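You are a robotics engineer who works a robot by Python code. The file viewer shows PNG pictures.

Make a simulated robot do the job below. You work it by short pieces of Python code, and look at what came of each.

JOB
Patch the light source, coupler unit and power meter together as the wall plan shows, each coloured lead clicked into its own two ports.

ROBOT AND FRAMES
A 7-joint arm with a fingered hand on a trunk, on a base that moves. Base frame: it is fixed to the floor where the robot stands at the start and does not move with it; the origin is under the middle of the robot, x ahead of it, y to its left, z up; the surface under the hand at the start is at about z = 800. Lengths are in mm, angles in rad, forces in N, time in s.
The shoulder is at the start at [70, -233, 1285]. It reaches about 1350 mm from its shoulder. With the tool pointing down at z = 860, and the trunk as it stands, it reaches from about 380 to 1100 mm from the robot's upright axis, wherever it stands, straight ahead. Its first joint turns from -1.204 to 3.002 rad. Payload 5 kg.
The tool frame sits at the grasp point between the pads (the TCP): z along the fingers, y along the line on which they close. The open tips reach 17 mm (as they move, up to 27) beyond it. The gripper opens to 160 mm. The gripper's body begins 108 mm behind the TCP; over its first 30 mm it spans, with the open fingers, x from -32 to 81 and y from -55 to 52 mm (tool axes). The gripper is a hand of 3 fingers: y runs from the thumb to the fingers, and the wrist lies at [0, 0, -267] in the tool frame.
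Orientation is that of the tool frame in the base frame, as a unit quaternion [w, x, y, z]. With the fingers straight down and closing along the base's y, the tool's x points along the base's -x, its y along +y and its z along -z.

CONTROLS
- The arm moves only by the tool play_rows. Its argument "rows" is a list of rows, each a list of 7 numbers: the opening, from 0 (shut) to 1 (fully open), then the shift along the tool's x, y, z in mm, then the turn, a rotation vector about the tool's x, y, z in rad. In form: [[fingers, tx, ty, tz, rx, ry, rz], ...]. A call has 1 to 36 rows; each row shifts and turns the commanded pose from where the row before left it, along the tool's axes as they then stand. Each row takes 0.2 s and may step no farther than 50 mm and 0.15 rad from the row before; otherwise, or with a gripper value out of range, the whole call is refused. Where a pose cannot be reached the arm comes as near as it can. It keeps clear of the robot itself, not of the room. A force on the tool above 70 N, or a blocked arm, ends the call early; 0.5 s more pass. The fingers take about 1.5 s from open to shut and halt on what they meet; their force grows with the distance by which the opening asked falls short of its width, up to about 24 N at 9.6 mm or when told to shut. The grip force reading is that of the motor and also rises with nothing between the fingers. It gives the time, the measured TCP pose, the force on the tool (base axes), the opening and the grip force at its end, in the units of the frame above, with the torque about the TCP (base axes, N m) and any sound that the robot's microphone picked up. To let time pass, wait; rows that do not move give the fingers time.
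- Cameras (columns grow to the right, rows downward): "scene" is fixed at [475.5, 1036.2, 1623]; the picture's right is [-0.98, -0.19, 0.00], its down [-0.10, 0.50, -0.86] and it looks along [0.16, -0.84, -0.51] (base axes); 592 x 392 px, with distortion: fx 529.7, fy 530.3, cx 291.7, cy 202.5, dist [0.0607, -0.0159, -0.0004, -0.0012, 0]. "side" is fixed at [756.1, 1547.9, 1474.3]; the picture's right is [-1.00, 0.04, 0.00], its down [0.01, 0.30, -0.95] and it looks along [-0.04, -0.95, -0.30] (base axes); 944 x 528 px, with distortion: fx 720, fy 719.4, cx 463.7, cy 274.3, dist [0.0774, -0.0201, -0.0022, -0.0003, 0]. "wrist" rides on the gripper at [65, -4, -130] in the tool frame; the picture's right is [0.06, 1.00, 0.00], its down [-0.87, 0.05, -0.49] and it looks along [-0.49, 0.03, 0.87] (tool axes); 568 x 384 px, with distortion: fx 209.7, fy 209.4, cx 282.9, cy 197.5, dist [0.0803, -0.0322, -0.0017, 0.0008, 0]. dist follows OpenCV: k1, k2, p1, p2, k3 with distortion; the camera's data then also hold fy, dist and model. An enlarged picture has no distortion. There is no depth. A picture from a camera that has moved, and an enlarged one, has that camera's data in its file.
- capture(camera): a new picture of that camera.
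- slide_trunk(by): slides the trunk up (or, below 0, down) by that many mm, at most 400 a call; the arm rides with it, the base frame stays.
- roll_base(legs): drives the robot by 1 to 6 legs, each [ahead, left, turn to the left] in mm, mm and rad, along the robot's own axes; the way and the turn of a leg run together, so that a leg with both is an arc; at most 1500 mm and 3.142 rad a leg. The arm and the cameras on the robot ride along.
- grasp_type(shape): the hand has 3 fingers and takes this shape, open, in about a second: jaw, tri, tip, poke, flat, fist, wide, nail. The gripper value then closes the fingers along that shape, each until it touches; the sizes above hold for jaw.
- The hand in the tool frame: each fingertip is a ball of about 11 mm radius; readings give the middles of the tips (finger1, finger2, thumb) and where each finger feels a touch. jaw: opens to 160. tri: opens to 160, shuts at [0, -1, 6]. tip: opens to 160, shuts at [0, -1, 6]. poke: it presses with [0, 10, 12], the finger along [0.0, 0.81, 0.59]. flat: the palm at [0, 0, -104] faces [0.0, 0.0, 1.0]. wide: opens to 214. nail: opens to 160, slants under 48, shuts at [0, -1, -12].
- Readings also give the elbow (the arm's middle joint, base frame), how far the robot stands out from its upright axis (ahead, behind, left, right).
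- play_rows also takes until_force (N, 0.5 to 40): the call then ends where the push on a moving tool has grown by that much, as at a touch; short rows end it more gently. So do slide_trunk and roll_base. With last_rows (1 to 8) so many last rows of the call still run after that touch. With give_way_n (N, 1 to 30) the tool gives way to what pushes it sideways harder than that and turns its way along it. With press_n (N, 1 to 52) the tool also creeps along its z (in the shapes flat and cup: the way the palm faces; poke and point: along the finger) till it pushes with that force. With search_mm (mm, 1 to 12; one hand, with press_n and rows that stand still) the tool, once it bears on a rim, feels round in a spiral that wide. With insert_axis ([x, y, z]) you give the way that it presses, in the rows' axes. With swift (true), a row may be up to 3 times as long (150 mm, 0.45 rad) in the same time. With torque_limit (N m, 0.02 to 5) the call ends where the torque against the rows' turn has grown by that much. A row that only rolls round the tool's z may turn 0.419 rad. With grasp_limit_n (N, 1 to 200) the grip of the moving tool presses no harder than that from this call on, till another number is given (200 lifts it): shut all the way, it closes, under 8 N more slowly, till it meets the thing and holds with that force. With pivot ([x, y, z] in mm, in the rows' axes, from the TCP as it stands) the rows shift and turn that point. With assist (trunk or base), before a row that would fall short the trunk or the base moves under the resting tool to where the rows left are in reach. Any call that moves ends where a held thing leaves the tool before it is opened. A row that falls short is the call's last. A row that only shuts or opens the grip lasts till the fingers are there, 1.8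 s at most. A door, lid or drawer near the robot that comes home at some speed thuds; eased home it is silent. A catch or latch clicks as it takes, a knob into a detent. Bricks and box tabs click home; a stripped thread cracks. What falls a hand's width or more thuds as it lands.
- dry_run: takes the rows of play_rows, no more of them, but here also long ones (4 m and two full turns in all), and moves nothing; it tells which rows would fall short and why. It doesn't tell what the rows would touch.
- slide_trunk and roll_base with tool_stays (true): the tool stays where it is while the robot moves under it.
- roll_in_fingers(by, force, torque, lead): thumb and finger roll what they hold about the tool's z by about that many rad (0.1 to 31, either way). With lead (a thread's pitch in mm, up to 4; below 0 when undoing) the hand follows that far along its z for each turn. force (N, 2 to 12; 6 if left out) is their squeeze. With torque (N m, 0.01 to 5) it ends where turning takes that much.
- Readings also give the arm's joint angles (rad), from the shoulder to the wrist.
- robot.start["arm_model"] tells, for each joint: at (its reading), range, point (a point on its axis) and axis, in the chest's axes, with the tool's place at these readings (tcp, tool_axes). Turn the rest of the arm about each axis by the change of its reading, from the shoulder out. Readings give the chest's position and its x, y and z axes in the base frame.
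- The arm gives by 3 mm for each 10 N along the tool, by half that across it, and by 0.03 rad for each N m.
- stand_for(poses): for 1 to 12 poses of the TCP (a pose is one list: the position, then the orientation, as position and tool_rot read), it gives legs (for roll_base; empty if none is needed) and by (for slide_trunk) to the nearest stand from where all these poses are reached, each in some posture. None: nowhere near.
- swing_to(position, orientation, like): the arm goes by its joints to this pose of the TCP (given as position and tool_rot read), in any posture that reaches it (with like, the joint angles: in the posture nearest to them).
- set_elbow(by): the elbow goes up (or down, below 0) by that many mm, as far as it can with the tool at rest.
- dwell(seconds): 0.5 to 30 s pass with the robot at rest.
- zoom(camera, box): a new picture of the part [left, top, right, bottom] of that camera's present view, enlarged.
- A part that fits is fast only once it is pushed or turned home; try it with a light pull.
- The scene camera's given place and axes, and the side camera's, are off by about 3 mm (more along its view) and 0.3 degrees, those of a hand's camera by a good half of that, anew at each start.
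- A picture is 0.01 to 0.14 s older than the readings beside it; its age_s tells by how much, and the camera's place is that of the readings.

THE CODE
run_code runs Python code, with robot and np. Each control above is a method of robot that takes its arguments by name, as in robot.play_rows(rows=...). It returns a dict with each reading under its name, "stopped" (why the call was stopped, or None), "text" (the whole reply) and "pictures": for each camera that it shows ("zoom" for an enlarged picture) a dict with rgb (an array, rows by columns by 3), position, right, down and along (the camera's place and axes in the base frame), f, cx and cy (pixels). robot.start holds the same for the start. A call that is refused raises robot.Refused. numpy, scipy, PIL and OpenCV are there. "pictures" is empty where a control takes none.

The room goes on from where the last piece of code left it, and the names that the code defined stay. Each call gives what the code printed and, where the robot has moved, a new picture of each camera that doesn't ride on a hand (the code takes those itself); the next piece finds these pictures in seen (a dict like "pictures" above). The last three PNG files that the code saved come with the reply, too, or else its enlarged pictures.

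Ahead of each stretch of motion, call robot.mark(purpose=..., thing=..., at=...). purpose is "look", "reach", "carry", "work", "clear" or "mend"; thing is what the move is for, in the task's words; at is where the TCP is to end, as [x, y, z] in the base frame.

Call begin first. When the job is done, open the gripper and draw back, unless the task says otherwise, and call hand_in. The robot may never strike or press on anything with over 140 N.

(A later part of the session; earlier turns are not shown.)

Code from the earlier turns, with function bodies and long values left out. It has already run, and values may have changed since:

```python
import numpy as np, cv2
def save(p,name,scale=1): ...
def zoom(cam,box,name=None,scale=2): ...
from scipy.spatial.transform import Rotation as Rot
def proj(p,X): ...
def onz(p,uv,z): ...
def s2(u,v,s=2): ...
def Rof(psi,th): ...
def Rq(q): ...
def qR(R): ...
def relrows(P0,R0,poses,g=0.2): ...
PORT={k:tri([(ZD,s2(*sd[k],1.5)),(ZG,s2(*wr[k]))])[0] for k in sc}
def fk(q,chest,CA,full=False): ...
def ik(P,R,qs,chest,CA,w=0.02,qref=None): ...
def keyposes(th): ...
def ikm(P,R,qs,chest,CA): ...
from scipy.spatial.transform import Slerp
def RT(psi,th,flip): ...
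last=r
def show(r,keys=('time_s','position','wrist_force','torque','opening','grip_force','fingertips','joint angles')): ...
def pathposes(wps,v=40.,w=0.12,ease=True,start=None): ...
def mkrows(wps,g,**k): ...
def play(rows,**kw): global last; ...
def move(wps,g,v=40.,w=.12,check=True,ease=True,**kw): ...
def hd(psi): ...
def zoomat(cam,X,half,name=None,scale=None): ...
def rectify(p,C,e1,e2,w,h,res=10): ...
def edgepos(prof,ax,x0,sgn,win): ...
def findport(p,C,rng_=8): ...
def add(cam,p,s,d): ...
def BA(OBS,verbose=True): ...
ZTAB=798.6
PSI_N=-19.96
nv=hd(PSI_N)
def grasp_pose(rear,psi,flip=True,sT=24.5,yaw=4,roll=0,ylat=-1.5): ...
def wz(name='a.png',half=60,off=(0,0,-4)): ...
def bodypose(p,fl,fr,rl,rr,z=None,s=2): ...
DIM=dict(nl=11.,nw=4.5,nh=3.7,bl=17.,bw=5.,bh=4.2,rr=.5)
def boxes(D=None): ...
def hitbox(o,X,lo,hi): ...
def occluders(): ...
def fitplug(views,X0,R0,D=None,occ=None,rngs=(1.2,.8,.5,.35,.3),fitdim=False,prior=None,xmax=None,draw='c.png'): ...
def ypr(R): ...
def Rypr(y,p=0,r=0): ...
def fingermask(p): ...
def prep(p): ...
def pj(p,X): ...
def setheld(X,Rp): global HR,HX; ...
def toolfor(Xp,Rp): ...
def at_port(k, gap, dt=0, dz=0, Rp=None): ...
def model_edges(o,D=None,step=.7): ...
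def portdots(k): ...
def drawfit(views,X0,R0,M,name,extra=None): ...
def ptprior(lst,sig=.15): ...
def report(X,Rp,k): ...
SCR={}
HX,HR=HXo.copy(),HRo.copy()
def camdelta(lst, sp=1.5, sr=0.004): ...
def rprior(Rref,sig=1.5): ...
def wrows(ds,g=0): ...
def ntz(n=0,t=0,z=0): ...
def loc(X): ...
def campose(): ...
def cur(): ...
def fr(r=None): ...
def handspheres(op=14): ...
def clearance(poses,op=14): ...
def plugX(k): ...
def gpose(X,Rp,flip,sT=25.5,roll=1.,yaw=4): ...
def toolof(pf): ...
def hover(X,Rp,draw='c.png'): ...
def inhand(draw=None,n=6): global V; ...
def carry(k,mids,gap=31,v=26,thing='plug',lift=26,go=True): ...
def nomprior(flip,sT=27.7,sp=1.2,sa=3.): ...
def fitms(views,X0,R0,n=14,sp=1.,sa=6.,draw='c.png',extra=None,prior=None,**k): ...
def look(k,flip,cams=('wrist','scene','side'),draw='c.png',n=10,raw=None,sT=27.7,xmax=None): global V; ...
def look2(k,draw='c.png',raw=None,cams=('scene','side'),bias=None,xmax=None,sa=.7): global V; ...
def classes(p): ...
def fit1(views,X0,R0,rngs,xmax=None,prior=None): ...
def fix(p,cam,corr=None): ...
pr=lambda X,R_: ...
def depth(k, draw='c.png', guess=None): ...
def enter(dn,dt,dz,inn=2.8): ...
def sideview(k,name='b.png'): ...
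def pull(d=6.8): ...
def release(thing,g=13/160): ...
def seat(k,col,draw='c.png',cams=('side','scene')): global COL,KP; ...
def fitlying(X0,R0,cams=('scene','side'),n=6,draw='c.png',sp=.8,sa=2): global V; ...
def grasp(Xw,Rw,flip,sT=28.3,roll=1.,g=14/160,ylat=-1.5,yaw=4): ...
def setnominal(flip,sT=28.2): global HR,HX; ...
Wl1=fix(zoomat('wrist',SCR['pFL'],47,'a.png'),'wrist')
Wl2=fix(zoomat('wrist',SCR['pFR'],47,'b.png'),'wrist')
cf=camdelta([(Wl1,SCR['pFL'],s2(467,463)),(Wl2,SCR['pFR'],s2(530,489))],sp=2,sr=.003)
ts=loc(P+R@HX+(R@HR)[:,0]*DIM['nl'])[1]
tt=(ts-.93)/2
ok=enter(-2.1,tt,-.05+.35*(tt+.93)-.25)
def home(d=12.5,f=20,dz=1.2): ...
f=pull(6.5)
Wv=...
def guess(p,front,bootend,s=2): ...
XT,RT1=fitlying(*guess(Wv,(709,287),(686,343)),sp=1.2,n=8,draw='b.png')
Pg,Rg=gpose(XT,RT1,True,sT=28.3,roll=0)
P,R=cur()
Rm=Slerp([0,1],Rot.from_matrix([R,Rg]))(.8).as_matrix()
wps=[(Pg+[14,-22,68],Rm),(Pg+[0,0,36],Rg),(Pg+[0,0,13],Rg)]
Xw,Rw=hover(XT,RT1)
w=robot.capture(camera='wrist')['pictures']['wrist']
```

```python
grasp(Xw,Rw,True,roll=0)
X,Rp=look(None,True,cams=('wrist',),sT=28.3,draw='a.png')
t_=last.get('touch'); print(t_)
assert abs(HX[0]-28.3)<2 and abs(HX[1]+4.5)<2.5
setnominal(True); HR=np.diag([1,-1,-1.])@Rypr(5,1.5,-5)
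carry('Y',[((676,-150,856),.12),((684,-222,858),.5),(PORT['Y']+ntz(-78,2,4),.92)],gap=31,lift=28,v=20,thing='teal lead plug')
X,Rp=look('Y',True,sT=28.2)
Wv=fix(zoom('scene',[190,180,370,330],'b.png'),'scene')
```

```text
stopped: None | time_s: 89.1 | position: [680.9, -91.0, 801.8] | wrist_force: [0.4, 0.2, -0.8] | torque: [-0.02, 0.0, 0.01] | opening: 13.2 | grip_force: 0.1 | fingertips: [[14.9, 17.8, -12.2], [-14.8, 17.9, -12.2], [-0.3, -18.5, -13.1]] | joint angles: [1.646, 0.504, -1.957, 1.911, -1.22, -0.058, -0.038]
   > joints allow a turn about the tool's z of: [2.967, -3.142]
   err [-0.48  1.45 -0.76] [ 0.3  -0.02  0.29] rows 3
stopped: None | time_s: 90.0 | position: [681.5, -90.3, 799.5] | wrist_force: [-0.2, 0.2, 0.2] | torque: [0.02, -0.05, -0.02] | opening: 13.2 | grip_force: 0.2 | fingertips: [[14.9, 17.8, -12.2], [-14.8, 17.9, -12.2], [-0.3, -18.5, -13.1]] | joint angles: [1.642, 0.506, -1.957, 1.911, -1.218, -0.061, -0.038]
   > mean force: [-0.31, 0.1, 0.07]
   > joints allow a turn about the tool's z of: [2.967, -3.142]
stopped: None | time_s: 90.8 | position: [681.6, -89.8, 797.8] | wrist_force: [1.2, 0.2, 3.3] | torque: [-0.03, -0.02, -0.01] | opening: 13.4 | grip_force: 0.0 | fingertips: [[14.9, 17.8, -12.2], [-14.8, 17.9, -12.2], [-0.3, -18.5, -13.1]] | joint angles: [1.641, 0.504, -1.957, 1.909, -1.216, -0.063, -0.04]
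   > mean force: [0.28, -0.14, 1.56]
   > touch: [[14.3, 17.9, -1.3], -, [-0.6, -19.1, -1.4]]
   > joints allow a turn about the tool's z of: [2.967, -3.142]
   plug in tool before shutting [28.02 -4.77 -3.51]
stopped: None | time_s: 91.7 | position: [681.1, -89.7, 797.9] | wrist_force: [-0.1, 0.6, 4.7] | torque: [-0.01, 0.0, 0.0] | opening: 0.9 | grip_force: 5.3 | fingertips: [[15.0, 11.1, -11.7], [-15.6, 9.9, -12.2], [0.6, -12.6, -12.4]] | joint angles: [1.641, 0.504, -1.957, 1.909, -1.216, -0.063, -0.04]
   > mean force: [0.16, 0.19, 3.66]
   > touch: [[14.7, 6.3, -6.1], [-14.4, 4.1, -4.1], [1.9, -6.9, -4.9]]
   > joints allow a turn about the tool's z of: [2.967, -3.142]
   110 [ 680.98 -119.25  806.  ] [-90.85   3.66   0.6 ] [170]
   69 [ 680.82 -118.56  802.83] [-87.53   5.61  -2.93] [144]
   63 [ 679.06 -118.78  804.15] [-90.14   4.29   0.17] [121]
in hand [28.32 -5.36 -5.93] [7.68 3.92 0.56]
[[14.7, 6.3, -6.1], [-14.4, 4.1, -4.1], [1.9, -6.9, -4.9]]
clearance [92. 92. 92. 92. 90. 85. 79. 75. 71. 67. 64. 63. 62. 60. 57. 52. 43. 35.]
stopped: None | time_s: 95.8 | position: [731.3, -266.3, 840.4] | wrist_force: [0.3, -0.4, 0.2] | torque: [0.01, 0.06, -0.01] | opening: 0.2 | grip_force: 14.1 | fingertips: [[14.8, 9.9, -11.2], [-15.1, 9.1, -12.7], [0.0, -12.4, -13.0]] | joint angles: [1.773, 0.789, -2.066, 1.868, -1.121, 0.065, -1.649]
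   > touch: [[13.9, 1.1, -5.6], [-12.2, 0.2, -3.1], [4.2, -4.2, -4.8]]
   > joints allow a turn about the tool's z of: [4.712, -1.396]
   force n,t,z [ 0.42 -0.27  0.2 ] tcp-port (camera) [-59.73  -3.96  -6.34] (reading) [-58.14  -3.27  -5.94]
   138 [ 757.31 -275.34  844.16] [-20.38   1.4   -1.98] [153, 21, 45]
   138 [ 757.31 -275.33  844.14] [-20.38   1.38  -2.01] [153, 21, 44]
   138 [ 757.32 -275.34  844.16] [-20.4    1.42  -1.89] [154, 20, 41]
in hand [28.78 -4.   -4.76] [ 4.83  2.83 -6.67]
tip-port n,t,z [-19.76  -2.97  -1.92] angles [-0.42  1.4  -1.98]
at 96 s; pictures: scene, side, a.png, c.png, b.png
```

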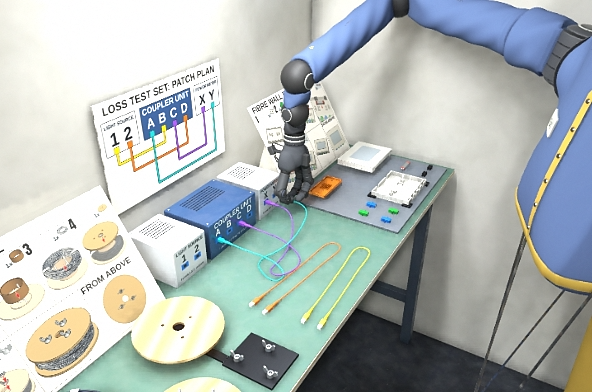

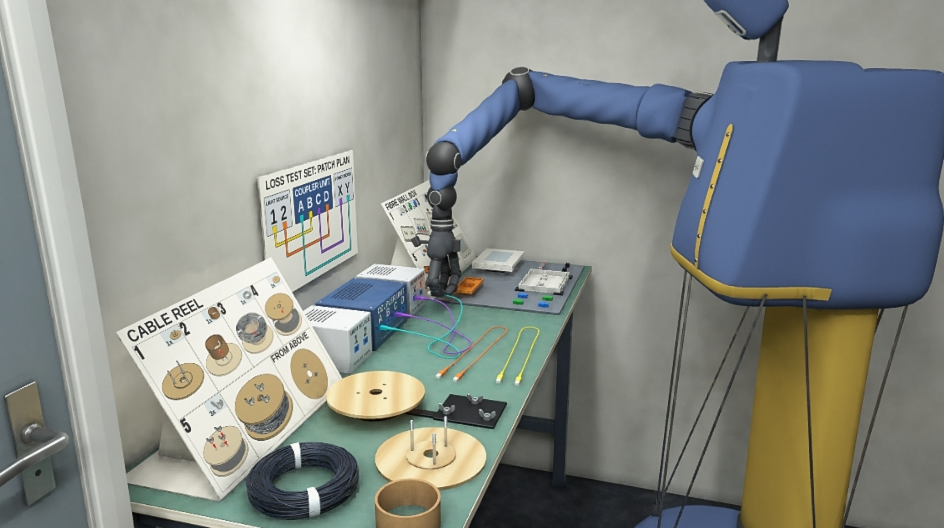

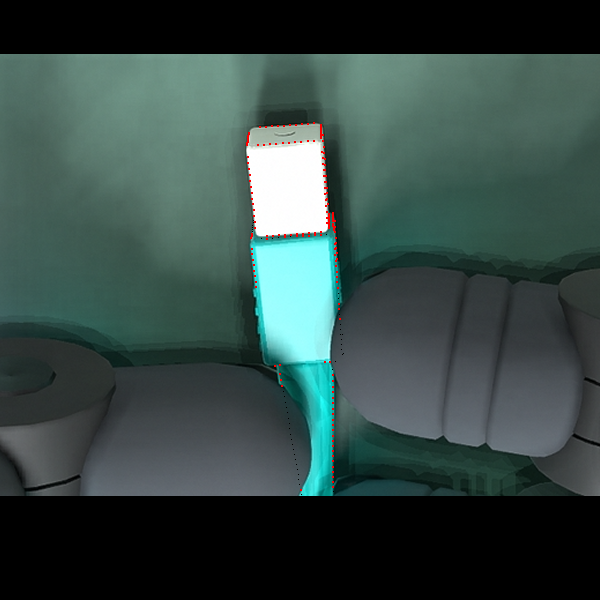

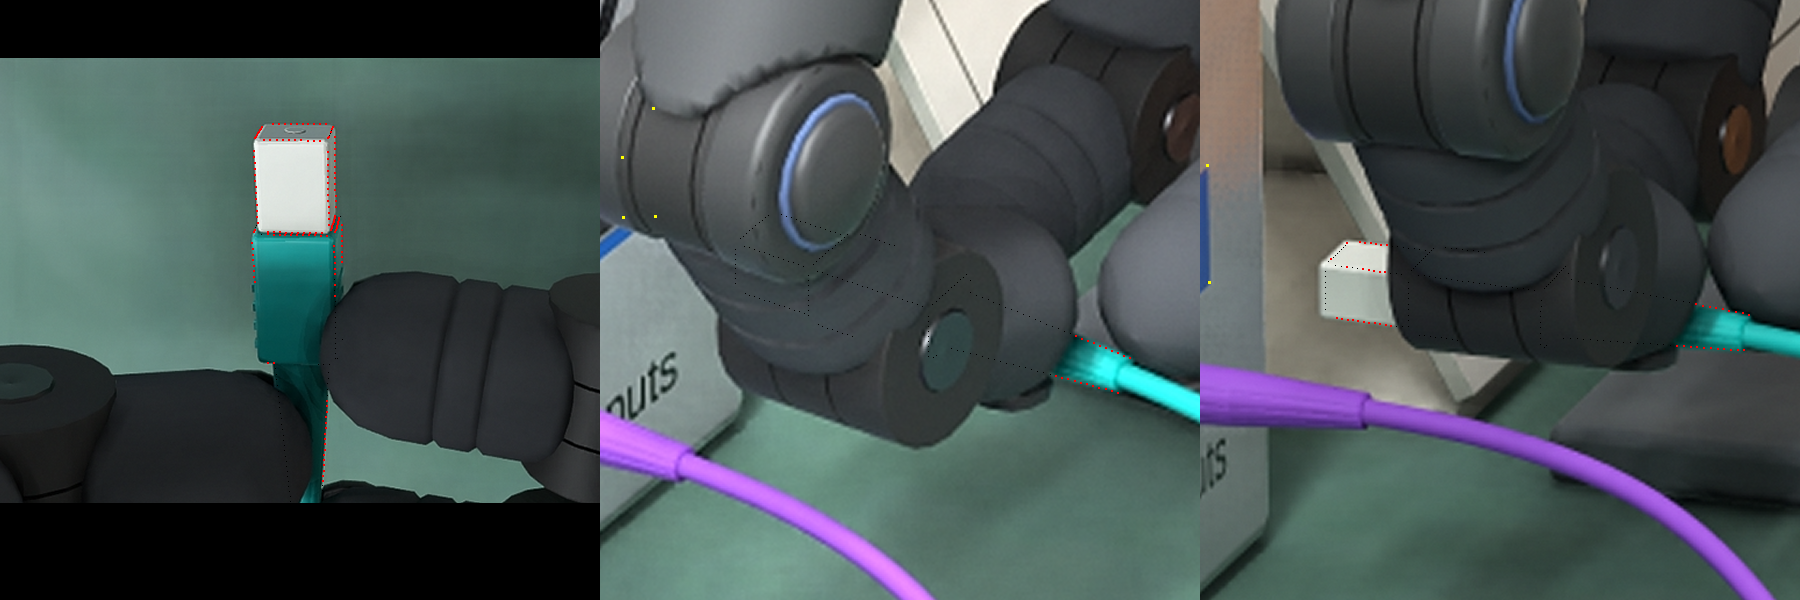

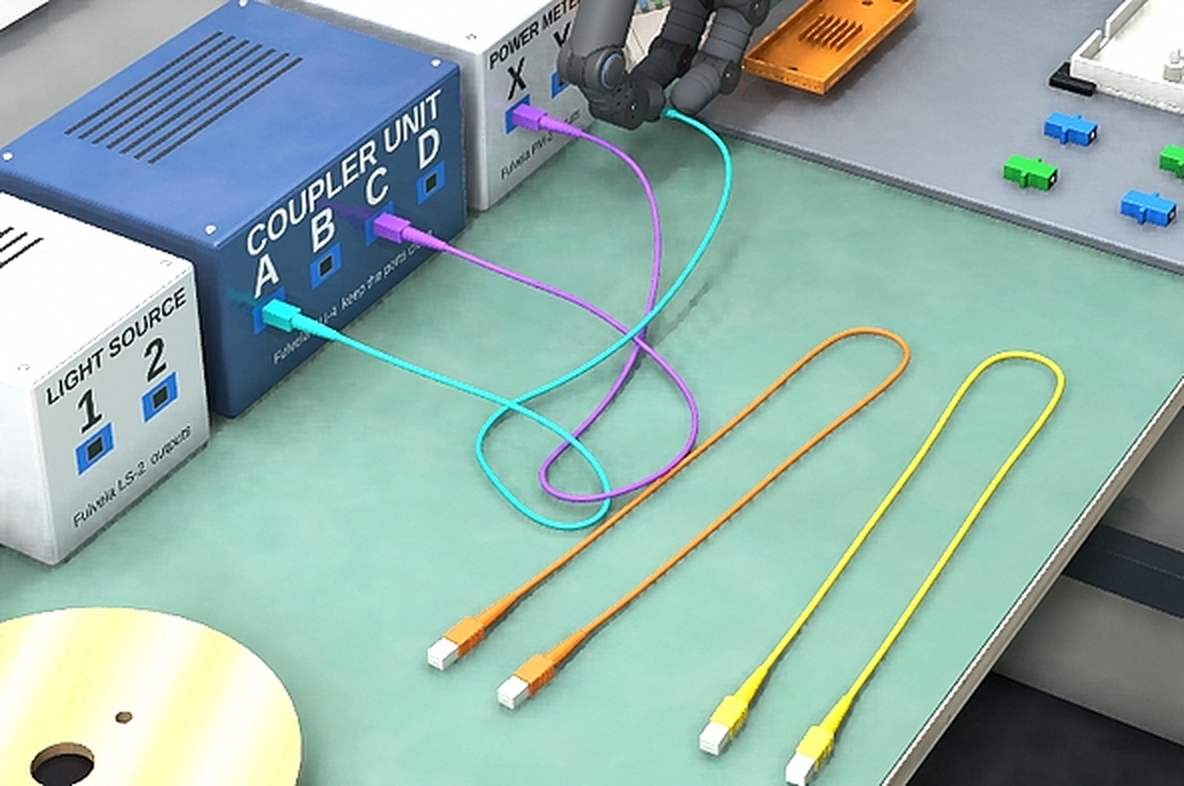

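```python
Pe,Re=at_port('Y',13.4,dt=1.6,dz=.9,Rp=Rypr(PSI_N,.5,-1.8))
robot.mark(purpose='work',thing='teal lead plug into port Y',at=list(map(float,at_port('Y',0)[0])))
P,R=cur(); move([((P+Pe)/2+ntz(0,1,1),Re),(Pe,Re)],0,v=6,w=.05); fr()
X,Rp=look2('Y',bias=ntz(.6,-1.6,-.7),sa=1.5)
Wl1=fix(zoomat('wrist',SCR['pFL'],47,'a.png'),'wrist'); print(proj(Wl1,SCR['pFL'])*2)
Wl2=fix(zoomat('wrist',SCR['pFR'],47,'b.png'),'wrist'); print(proj(Wl2,SCR['pFR'])*2)
```

```text
stopped: None | time_s: 97.3 | position: [747.9, -265.9, 844.9] | wrist_force: [0.0, 0.0, 0.8] | torque: [0.01, 0.0, 0.03] | opening: 0.2 | grip_force: 13.8 | fingertips: [[14.8, 9.9, -11.2], [-15.1, 9.1, -12.7], [0.0, -12.4, -13.0]] | joint angles: [1.784, 0.768, -2.077, 1.817, -1.114, 0.113, -1.682]
   > touch: [[14.0, 2.1, -6.8], [-12.1, 1.3, -2.9], [3.8, -3.8, -5.2]]
   > joints allow a turn about the tool's z of: [4.712, -1.396]
   err [0.66 3.9  1.21] [ 0.11  0.05 -0.1 ] rows 6
   force n,t,z [0.  0.  0.8] tcp-port (camera) [-43.29   4.21  -1.59] (reading) [-42.68   2.77  -1.44]
by the arm: tip-port n,t,z [-2.65  3.81  1.45] angles [-0.1   0.41 -1.71]
   56 [ 774.91 -275.55  847.41] [-19.14   0.86  -2.46] [22, 64]
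   55 [ 774.91 -275.54  847.42] [-19.13   0.88  -2.46] [22, 64]
   54 [ 774.91 -275.53  847.43] [-19.13   0.89  -2.34] [22, 64]
tip-port n,t,z [-3.15  3.07  1.23] angles [ 0.82  0.86 -2.46]
[[581.57 417.42]]
[[572.46 421.53]]
at 97 s; pictures: scene, side, c.png, a.png, b.png
```

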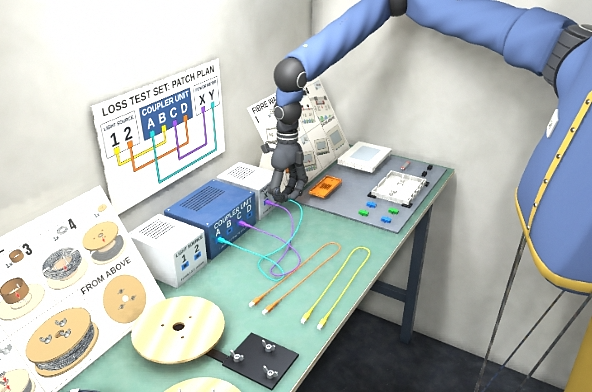

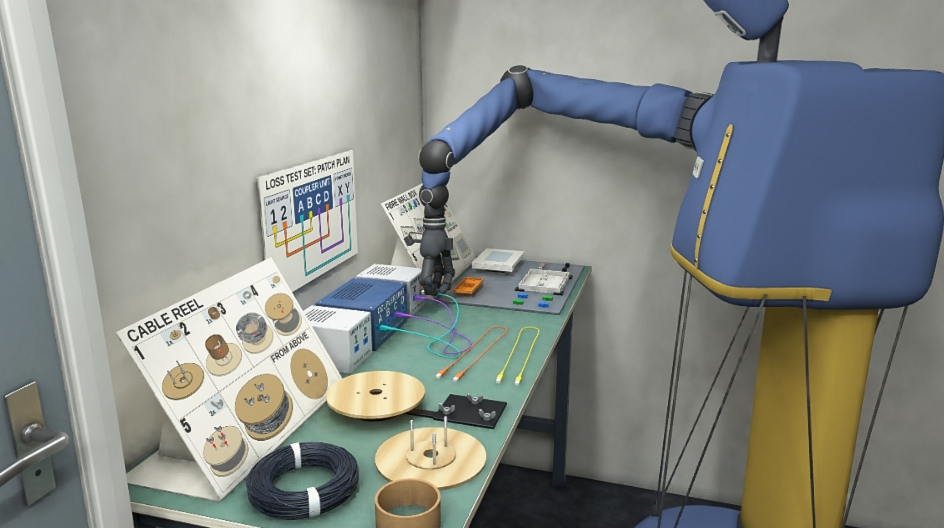

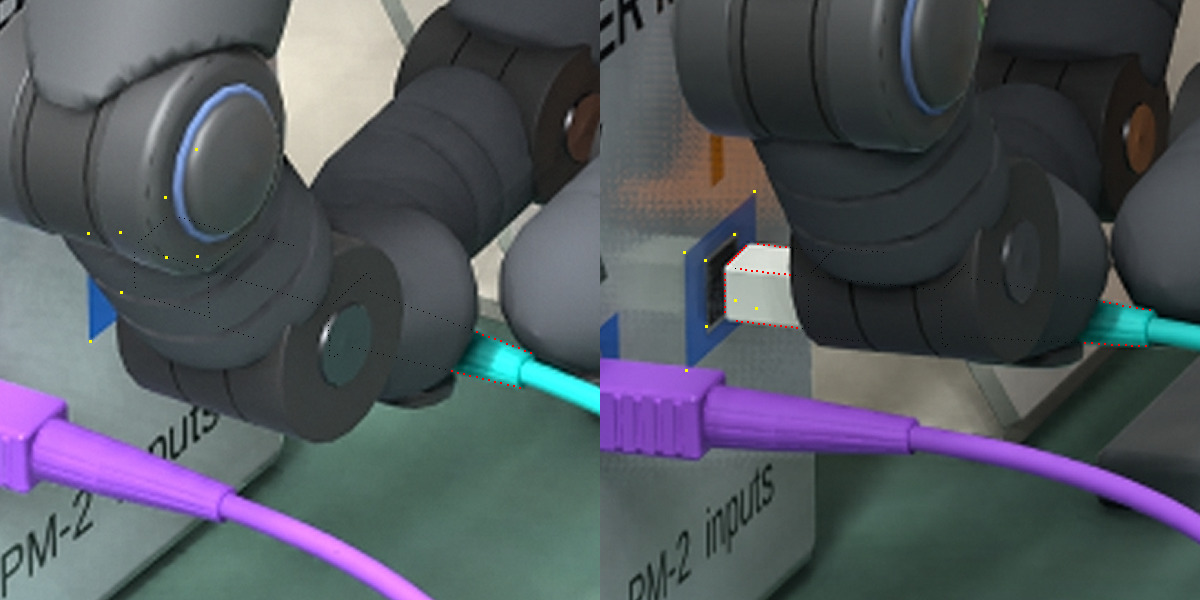

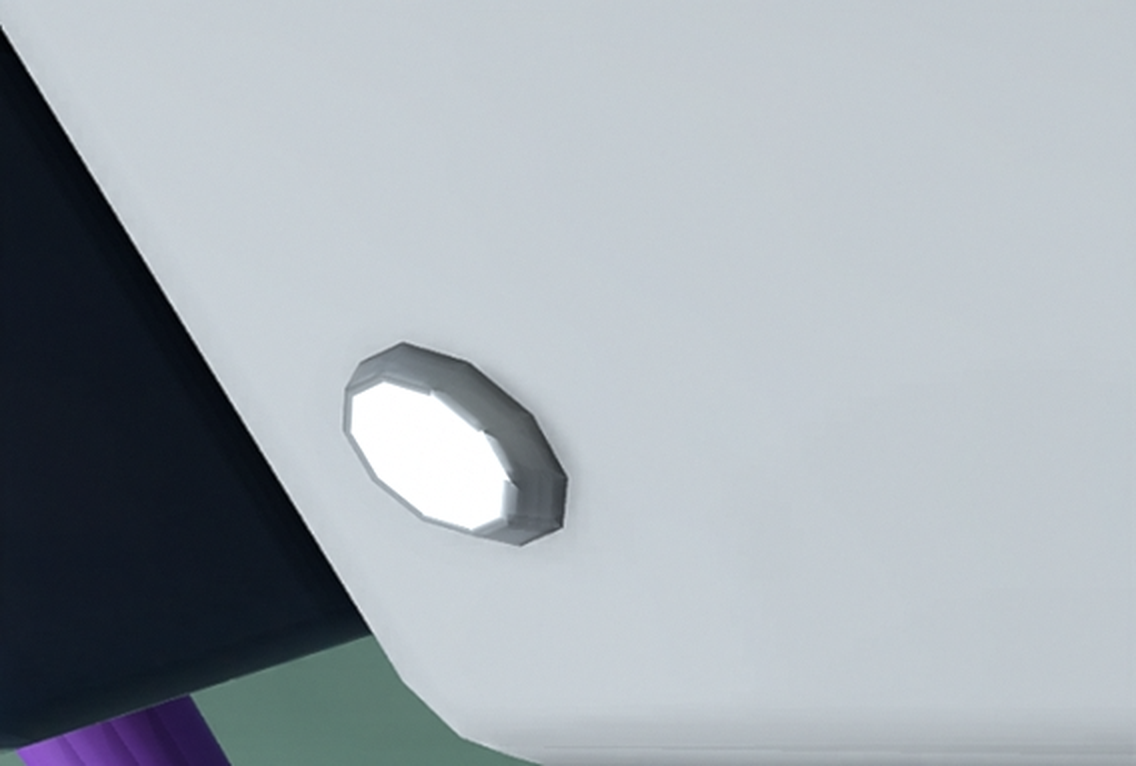

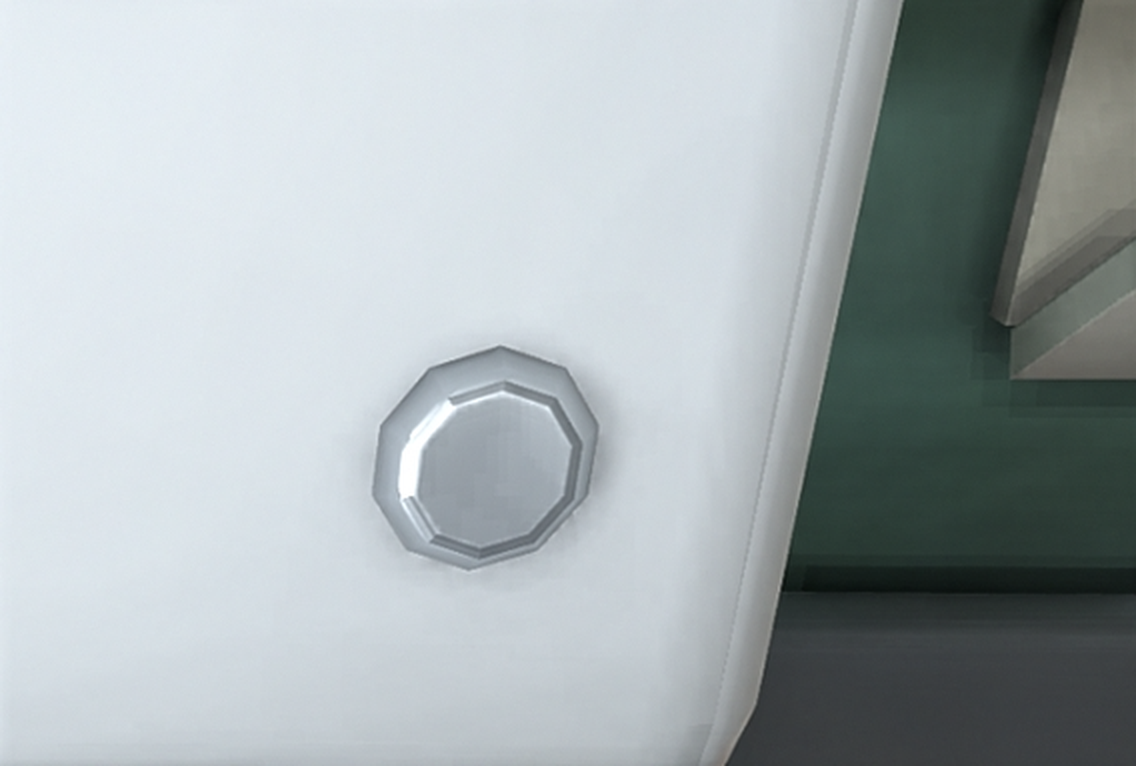

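```python
cf=camdelta([(Wl1,SCR['pFL'],s2(446,449)),(Wl2,SCR['pFR'],s2(488,463))],sp=2,sr=.003)
P,R=toolof(cf(Wl1)); report(P+R@HX,R@HR,'Y')
ts=loc(P+R@HX+(R@HR)[:,0]*DIM['nl'])[1]; tt=(ts+3.07)/2; zz=1.23+.35*(tt-3.07); print(tt,zz)
P0,R0=cur(); BIAS=ntz(-3.15-.4*(tt-3.07),tt,zz)+PORT['Y']-(P0+R0@HX+(R0@HR)[:,0]*DIM['nl'])
play(wrows([ntz(.6,-tt*.6,-zz*.6+.2),ntz(.6,-tt*.4,-zz*.4)])); fr()
X,Rp=look2('Y',bias=BIAS,sa=1.5)
```

```text
tool is off its reading by n,t,z [ 0.42 -2.35 -1.89] [0.02 0.01 0.03] res [ 0.03  0.04  0.01 -0.06]
tip-port n,t,z [-2.83  3.08  0.25] angles [-0.07  0.4  -1.7 ]
3.075555331856628 1.2319443661498197
stopped: None | time_s: 97.9 | position: [748.8, -268.3, 844.2] | wrist_force: [0.0, 0.2, 0.0] | torque: [0.03, 0.04, 0.03] | opening: 0.2 | grip_force: 14.0 | fingertips: [[14.8, 9.9, -11.2], [-15.1, 9.1, -12.7], [0.0, -12.4, -13.0]] | joint angles: [1.784, 0.773, -2.079, 1.815, -1.114, 0.113, -1.688]
   > touch: [[14.1, 1.7, -5.1], [-11.5, -0.1, -3.2], [4.0, -3.5, -5.0]]
   > joints allow a turn about the tool's z of: [4.712, -1.396]
   force n,t,z [-0.07  0.19  0.  ] tcp-port (camera) [-42.03  -0.78  -2.34] (reading) [-41.01   0.82  -2.14]
by the arm: tip-port n,t,z [-1.9  -1.83  0.5 ] angles [ 0.02  0.45 -1.74]
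   54 [ 775.29 -280.2   846.5 ] [-19.64   0.7   -2.57] [21, 64]
   53 [ 775.29 -280.21  846.49] [-19.69   0.67  -2.6 ] [19, 64]
   53 [ 775.29 -280.26  846.48] [-19.68   0.68  -2.57] [20, 64]
tip-port n,t,z [-1.2  -1.26  0.29] angles [ 0.32  0.7  -2.57]
at 98 s; pictures: scene, side, c.png
```

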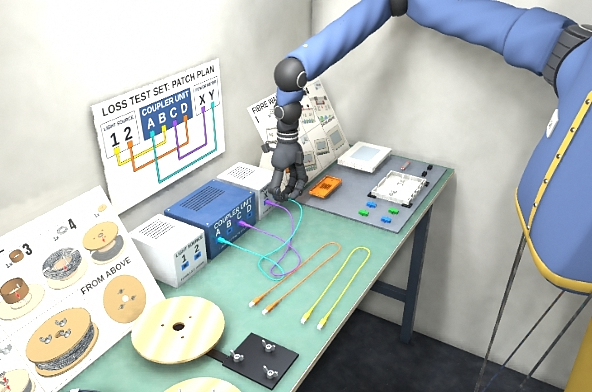

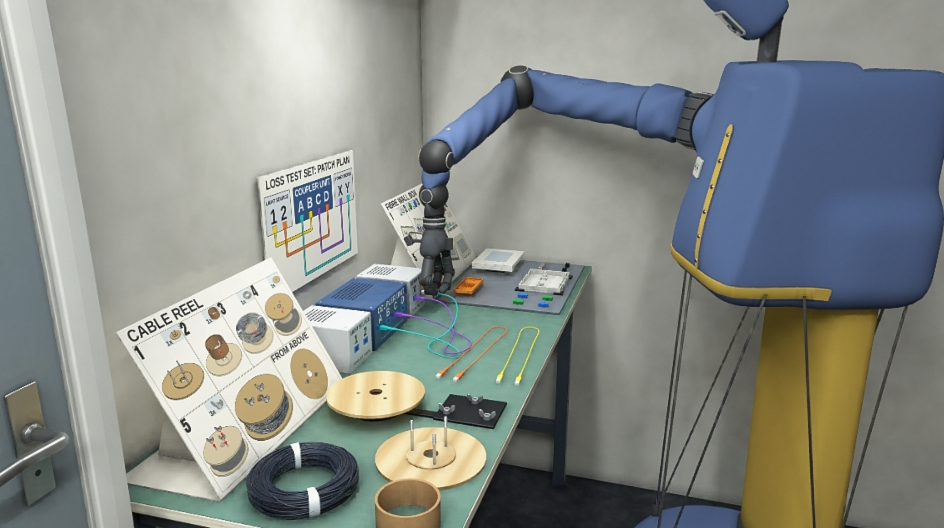

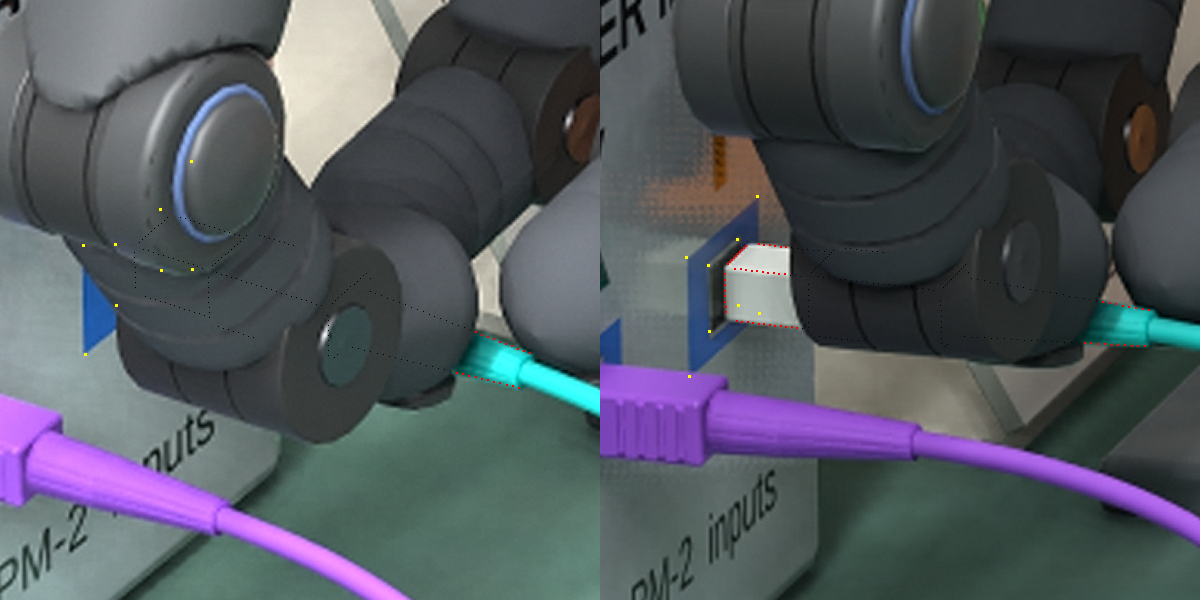

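```python
ok=enter(-1.2,-.95,.2); print(ok)
S2=sideview('Y','a.png')
if ok: print(home(12.5,dz=.8)); S2=sideview('Y')
```

```text
stopped: None | time_s: 99.2 | position: [751.8, -268.9, 842.7] | wrist_force: [-2.6, 0.6, 1.0] | torque: [-0.03, -0.07, -0.04] | opening: 0.2 | grip_force: 13.7 | fingertips: [[14.8, 9.9, -11.2], [-15.1, 9.1, -12.7], [0.0, -12.4, -13.0]] | joint angles: [1.782, 0.77, -2.079, 1.805, -1.112, 0.115, -1.695]
   > touch: [[13.2, 1.7, -6.3], [-13.7, 1.2, -2.8], [5.0, -3.4, -5.3]]
   > joints allow a turn about the tool's z of: [4.712, -1.396]
   force n,t,z [-2.65 -0.32  1.  ] tcp-port (camera) [-39.17   1.03  -2.79] (reading) [-37.99   1.28  -3.64]
True
boot end for gaps 0,5,10: [[698.0, 365.0], [732.0, 368.0], [766.0, 372.0]]
stopped: None | time_s: 101.2 | position: [759.9, -273.7, 842.7] | wrist_force: [-9.7, 5.6, 0.0] | torque: [-0.05, -0.03, 0.07] | opening: 0.2 | grip_force: 16.7 | fingertips: [[15.7, 10.0, -12.7], [-15.1, 9.1, -12.7], [0.0, -12.4, -13.0]] | joint angles: [1.778, 0.764, -2.077, 1.778, -1.114, 0.127, -1.716]
   > touch: [[12.1, 2.0, -6.2], [-13.1, 1.4, -3.1], [3.8, -4.1, -4.4]]
   > joints allow a turn about the tool's z of: [4.712, -1.396]
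   > heard: snap
   force n,t,z [-11.03   1.95   0.  ] tcp-port (camera) [-28.57   0.29  -3.86] (reading) [-28.73  -0.46  -3.64]
True
boot end for gaps 0,5,10: [[698.0, 365.0], [732.0, 368.0], [766.0, 372.0]]
at 101 s; pictures: scene, side, a.png, b.png
```

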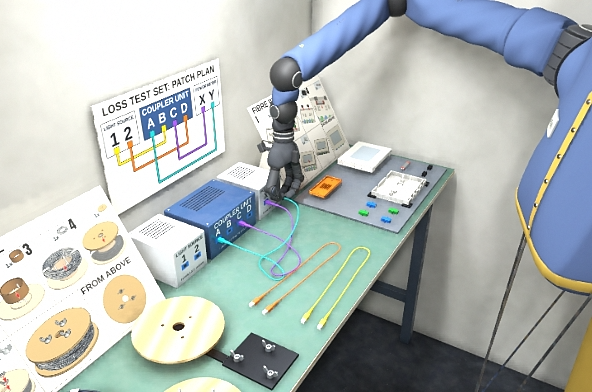

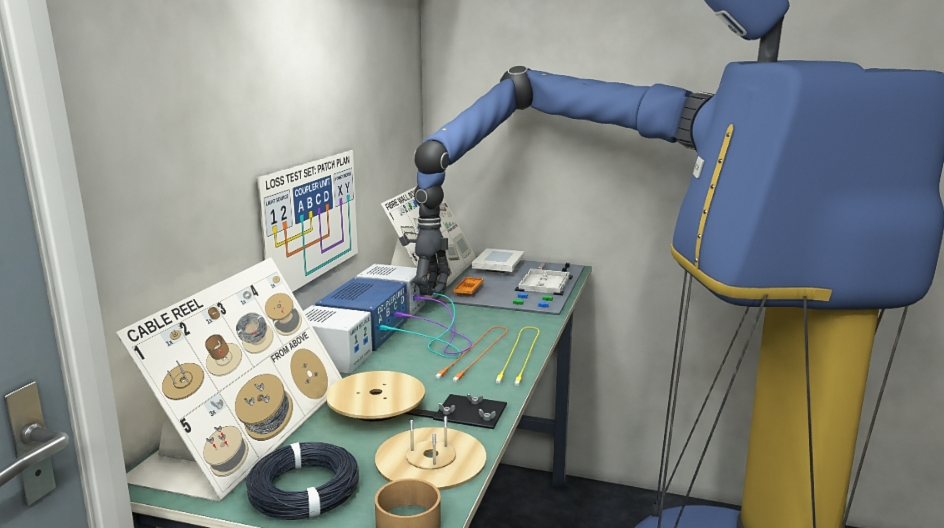

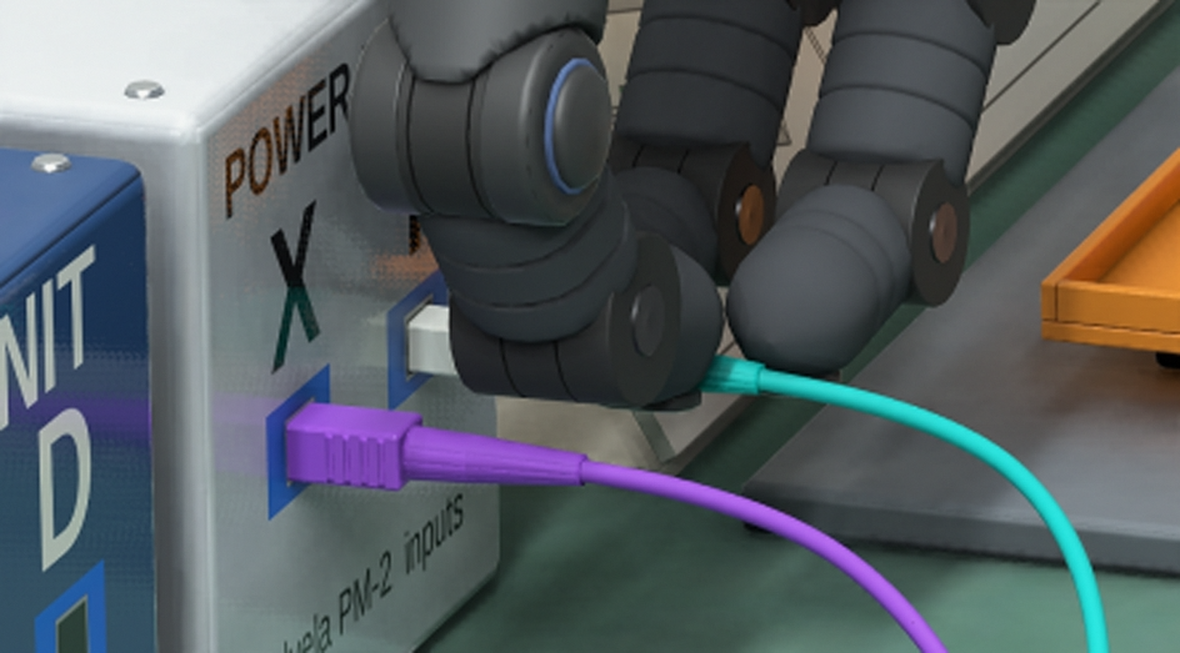

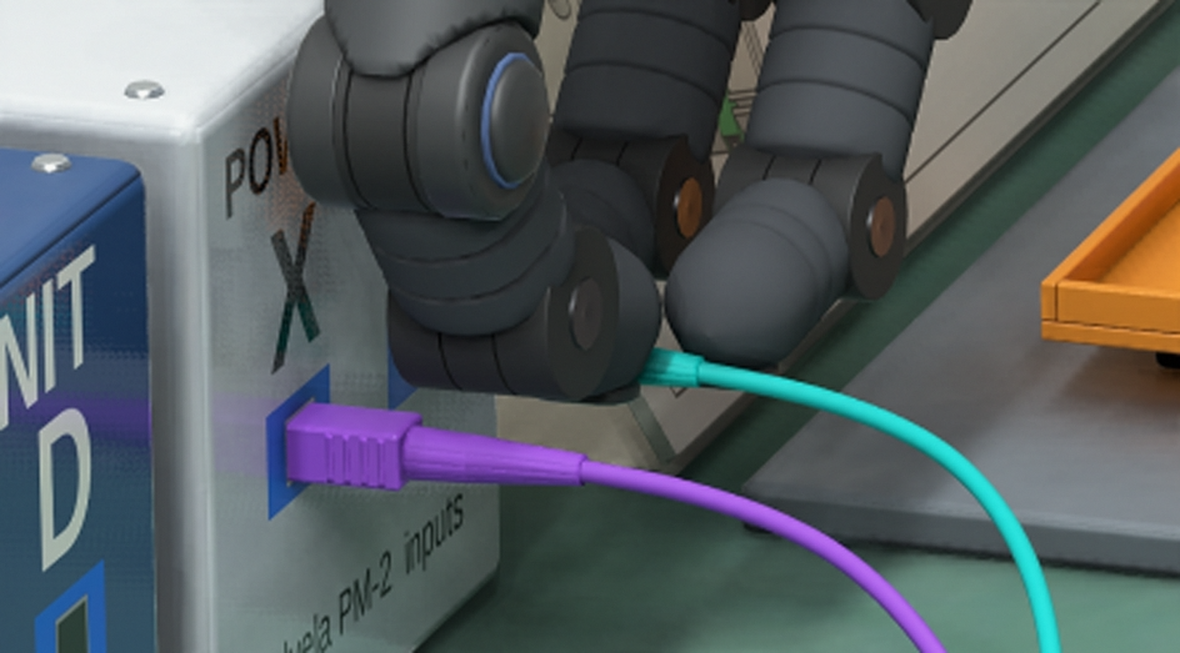

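```python
play(wrows([ntz(.8,0,.3),ntz(.8,0,.2)]),until_force=8); fr(); S2=sideview('Y','a.png')
F=-np.array(last['wrist_force'])@nv
f=pull(.36*(F+6.5))
if f>3:
    release('teal lead plug')
    Xy,Ry=seat('Y','teal')
    Wv=fix(zoom('scene',[170,215,350,345],'b.png'),'scene')
```

```text
stopped: None | time_s: 101.9 | position: [760.3, -273.7, 842.8] | wrist_force: [-12.7, 6.4, -1.0] | torque: [-0.03, -0.07, 0.09] | opening: 0.2 | grip_force: 16.7 | fingertips: [[15.7, 10.0, -12.7], [-15.1, 9.1, -12.7], [0.0, -12.4, -13.0]] | joint angles: [1.778, 0.763, -2.077, 1.775, -1.114, 0.129, -1.717]
   > touch: [[13.4, 1.5, -6.1], [-13.1, 1.2, -3.5], [4.5, -4.2, -5.1]]
   > joints allow a turn about the tool's z of: [4.712, -1.396]
   force n,t,z [-14.12   1.68  -1.  ] tcp-port (camera) [-28.2    0.43  -3.8 ] (reading) [-28.36  -0.33  -3.54]
boot end for gaps 0,5,10: [[698.0, 365.0], [732.0, 368.0], [766.0, 372.0]]
stopped: None | time_s: 103.2 | position: [760.1, -273.3, 843.2] | wrist_force: [4.0, -0.8, -0.7] | torque: [0.03, 0.02, 0.0] | opening: 0.2 | grip_force: 16.7 | fingertips: [[15.7, 10.0, -12.7], [-14.6, 8.0, -12.9], [0.0, -12.4, -13.0]] | joint angles: [1.778, 0.766, -2.075, 1.784, -1.115, 0.124, -1.709]
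   > mean force: [3.46, 0.04, -0.69]
   > touch: [[13.4, 1.7, -5.4], [-13.4, 1.1, -4.4], [3.8, -4.2, -4.7]]
   > joints allow a turn about the tool's z of: [4.712, -1.396]
   force n,t,z [ 4.03  0.61 -0.7 ] tcp-port (camera) [-29.15   1.14  -2.02] (reading) [-28.68  -0.02  -3.14]
stopped: None | time_s: 106.8 | position: [743.7, -266.0, 888.9] | wrist_force: [0.0, -0.4, 0.2] | torque: [0.01, 0.05, 0.02] | opening: 12.6 | grip_force: 0.1 | fingertips: [[14.9, 17.2, -10.8], [-15.3, 17.4, -12.1], [-0.1, -18.2, -13.4]] | joint angles: [1.833, 0.789, -2.044, 1.854, -1.169, 0.143, -1.663]
   > joints allow a turn about the tool's z of: [4.712, -1.396]
   force n,t,z [ 0.14 -0.38  0.2 ] tcp-port (camera) [-48.77   0.77  42.41] (reading) [-46.59   1.24  42.56]
   135 [ 787.23 -283.    846.41] [-18.1    0.51  -3.34] [129, 127]
   133 [ 787.24 -283.01  846.39] [-18.21   0.43  -3.35] [129, 127]
   133 [ 787.21 -283.03  846.39] [-18.2    0.47  -3.22] [130, 128]
Y body front n,t,z [0.13 0.13 0.06] angles [ 1.86  0.51 -3.34]
at 107 s; pictures: scene, side, a.png, c.png, b.png
```

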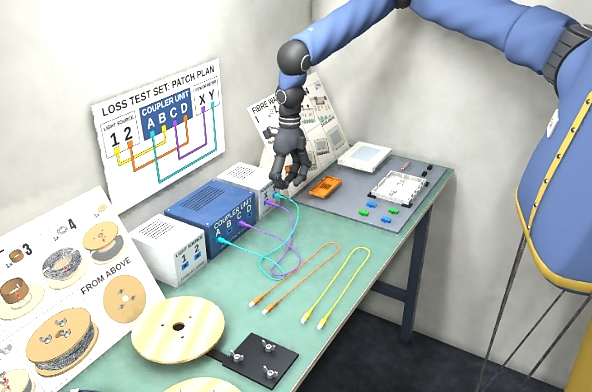

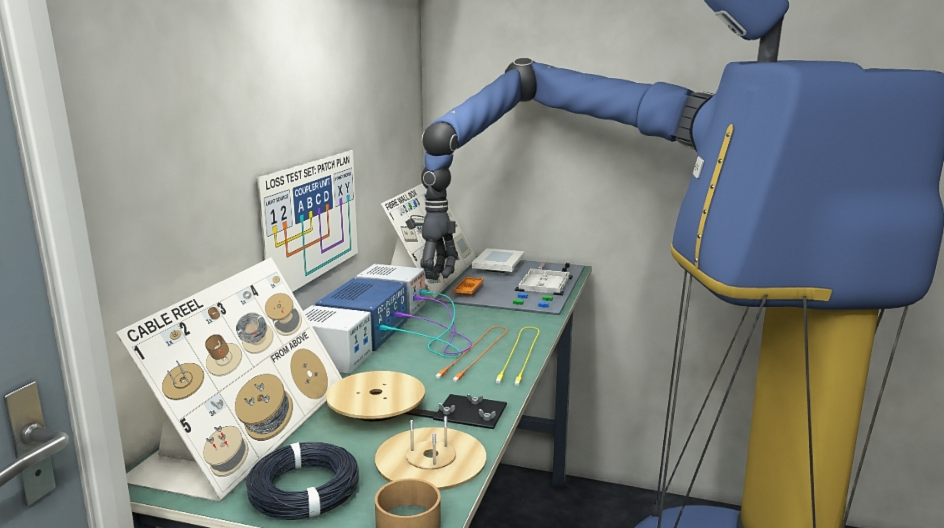

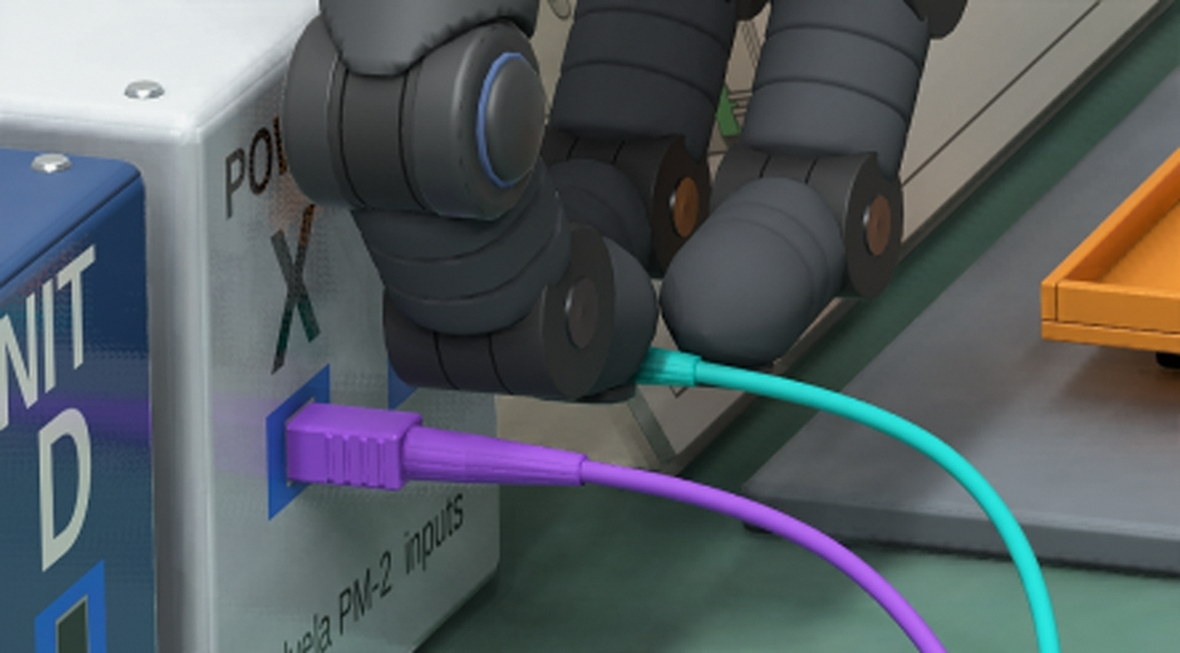

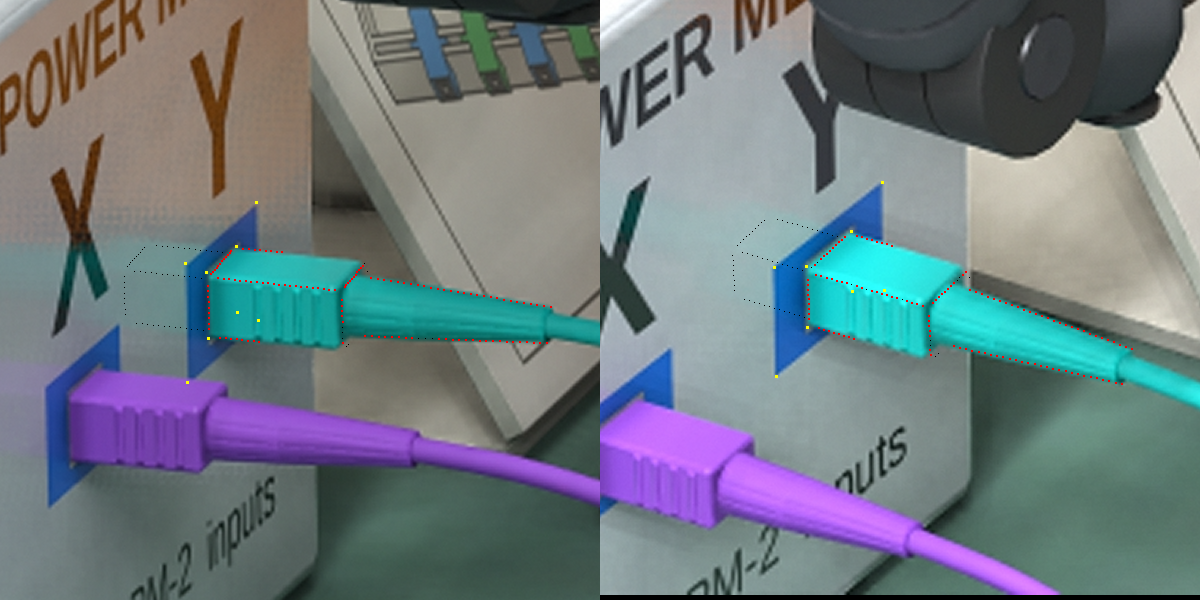

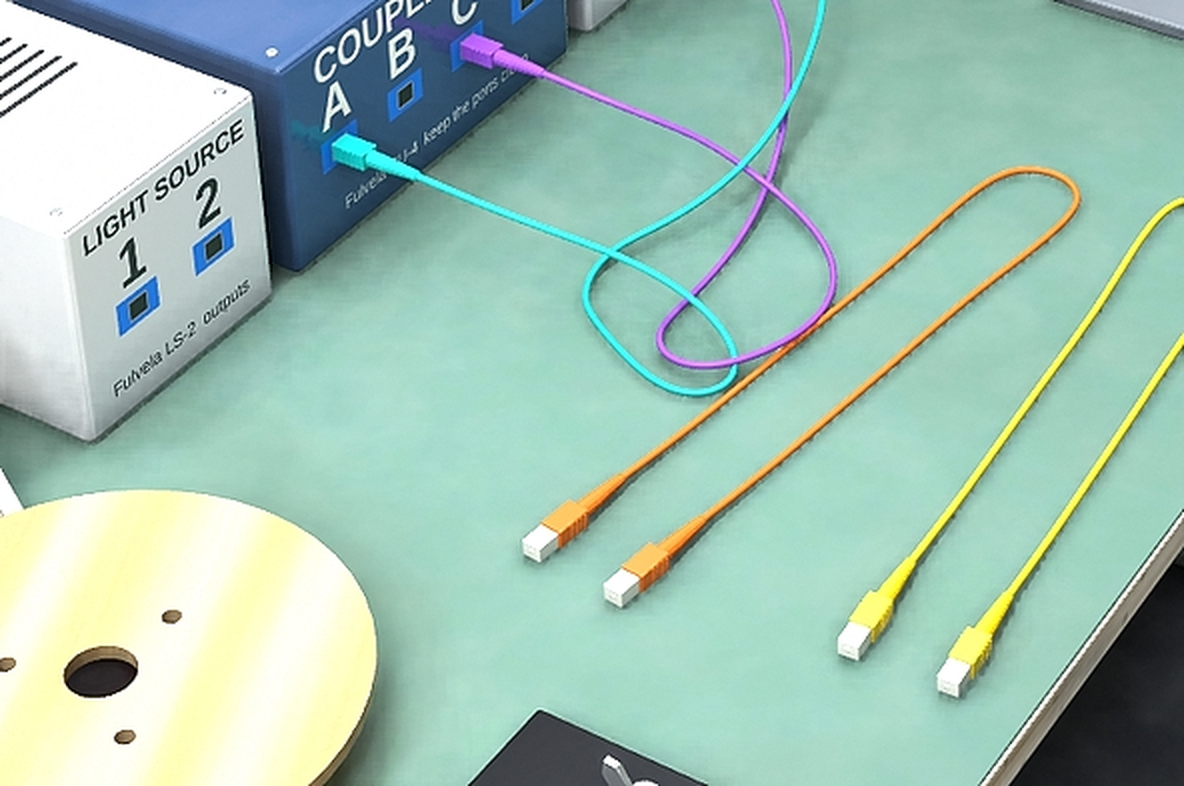

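```python
COL='orange'; KP='D'
XO,RO=fitlying(*plugX('O1'),sp=1,n=6,draw='b.png')
Pg,Rg=gpose(XO,RO,True,sT=28.3,roll=1); Pg[2]=800.
P,R=cur(); sl=Slerp([0,1],Rot.from_matrix([R,Rg]))
wps=[(np.array([722,-120,895.]),sl(.3).as_matrix()),(Pg+[-2,-40,78],sl(.9).as_matrix()),(Pg+[0,0,38],Rg),(Pg+[0,0,13],Rg)]
print(clearance(pathposes(wps,v=40)))
rows=mkrows(wps,14/160,v=40); print(len(rows),robot.dry_run(rows=rows)['text'])
extra=relrows(Pg+[0,0,13],Rg,[(Pg,Rg),(Pg,Rot.from_euler('z',12,degrees=True).as_matrix()@Rg)]); print(robot.dry_run(rows=rows+extra)['text'])
```

```text
200 [742.61 141.7  803.03] [63.   -0.76 -1.48] [182, 193]
   200 [742.62 141.66 803.01] [63.02 -0.74 -1.12] [178, 191]
   198 [742.6  141.68 803.03] [62.93 -0.87 -2.52] [184, 191]
[ 31.  44.  57.  68.  74.  78.  81.  83.  85.  87.  90.  94.  99. 105. 107. 107.]
16 every row is in reach
fingertips at the last pose, as now bent (base frame): [[755.0, 119.0, 823.0], [740.0, 93.0, 824.0], [718.0, 124.0, 826.0]]
every row is in reach
fingertips at the last pose, as now bent (base frame): [[754.0, 123.0, 810.0], [744.0, 95.0, 811.0], [716.0, 121.0, 813.0]]
at 107 s; pictures: scene, side, b.png
```

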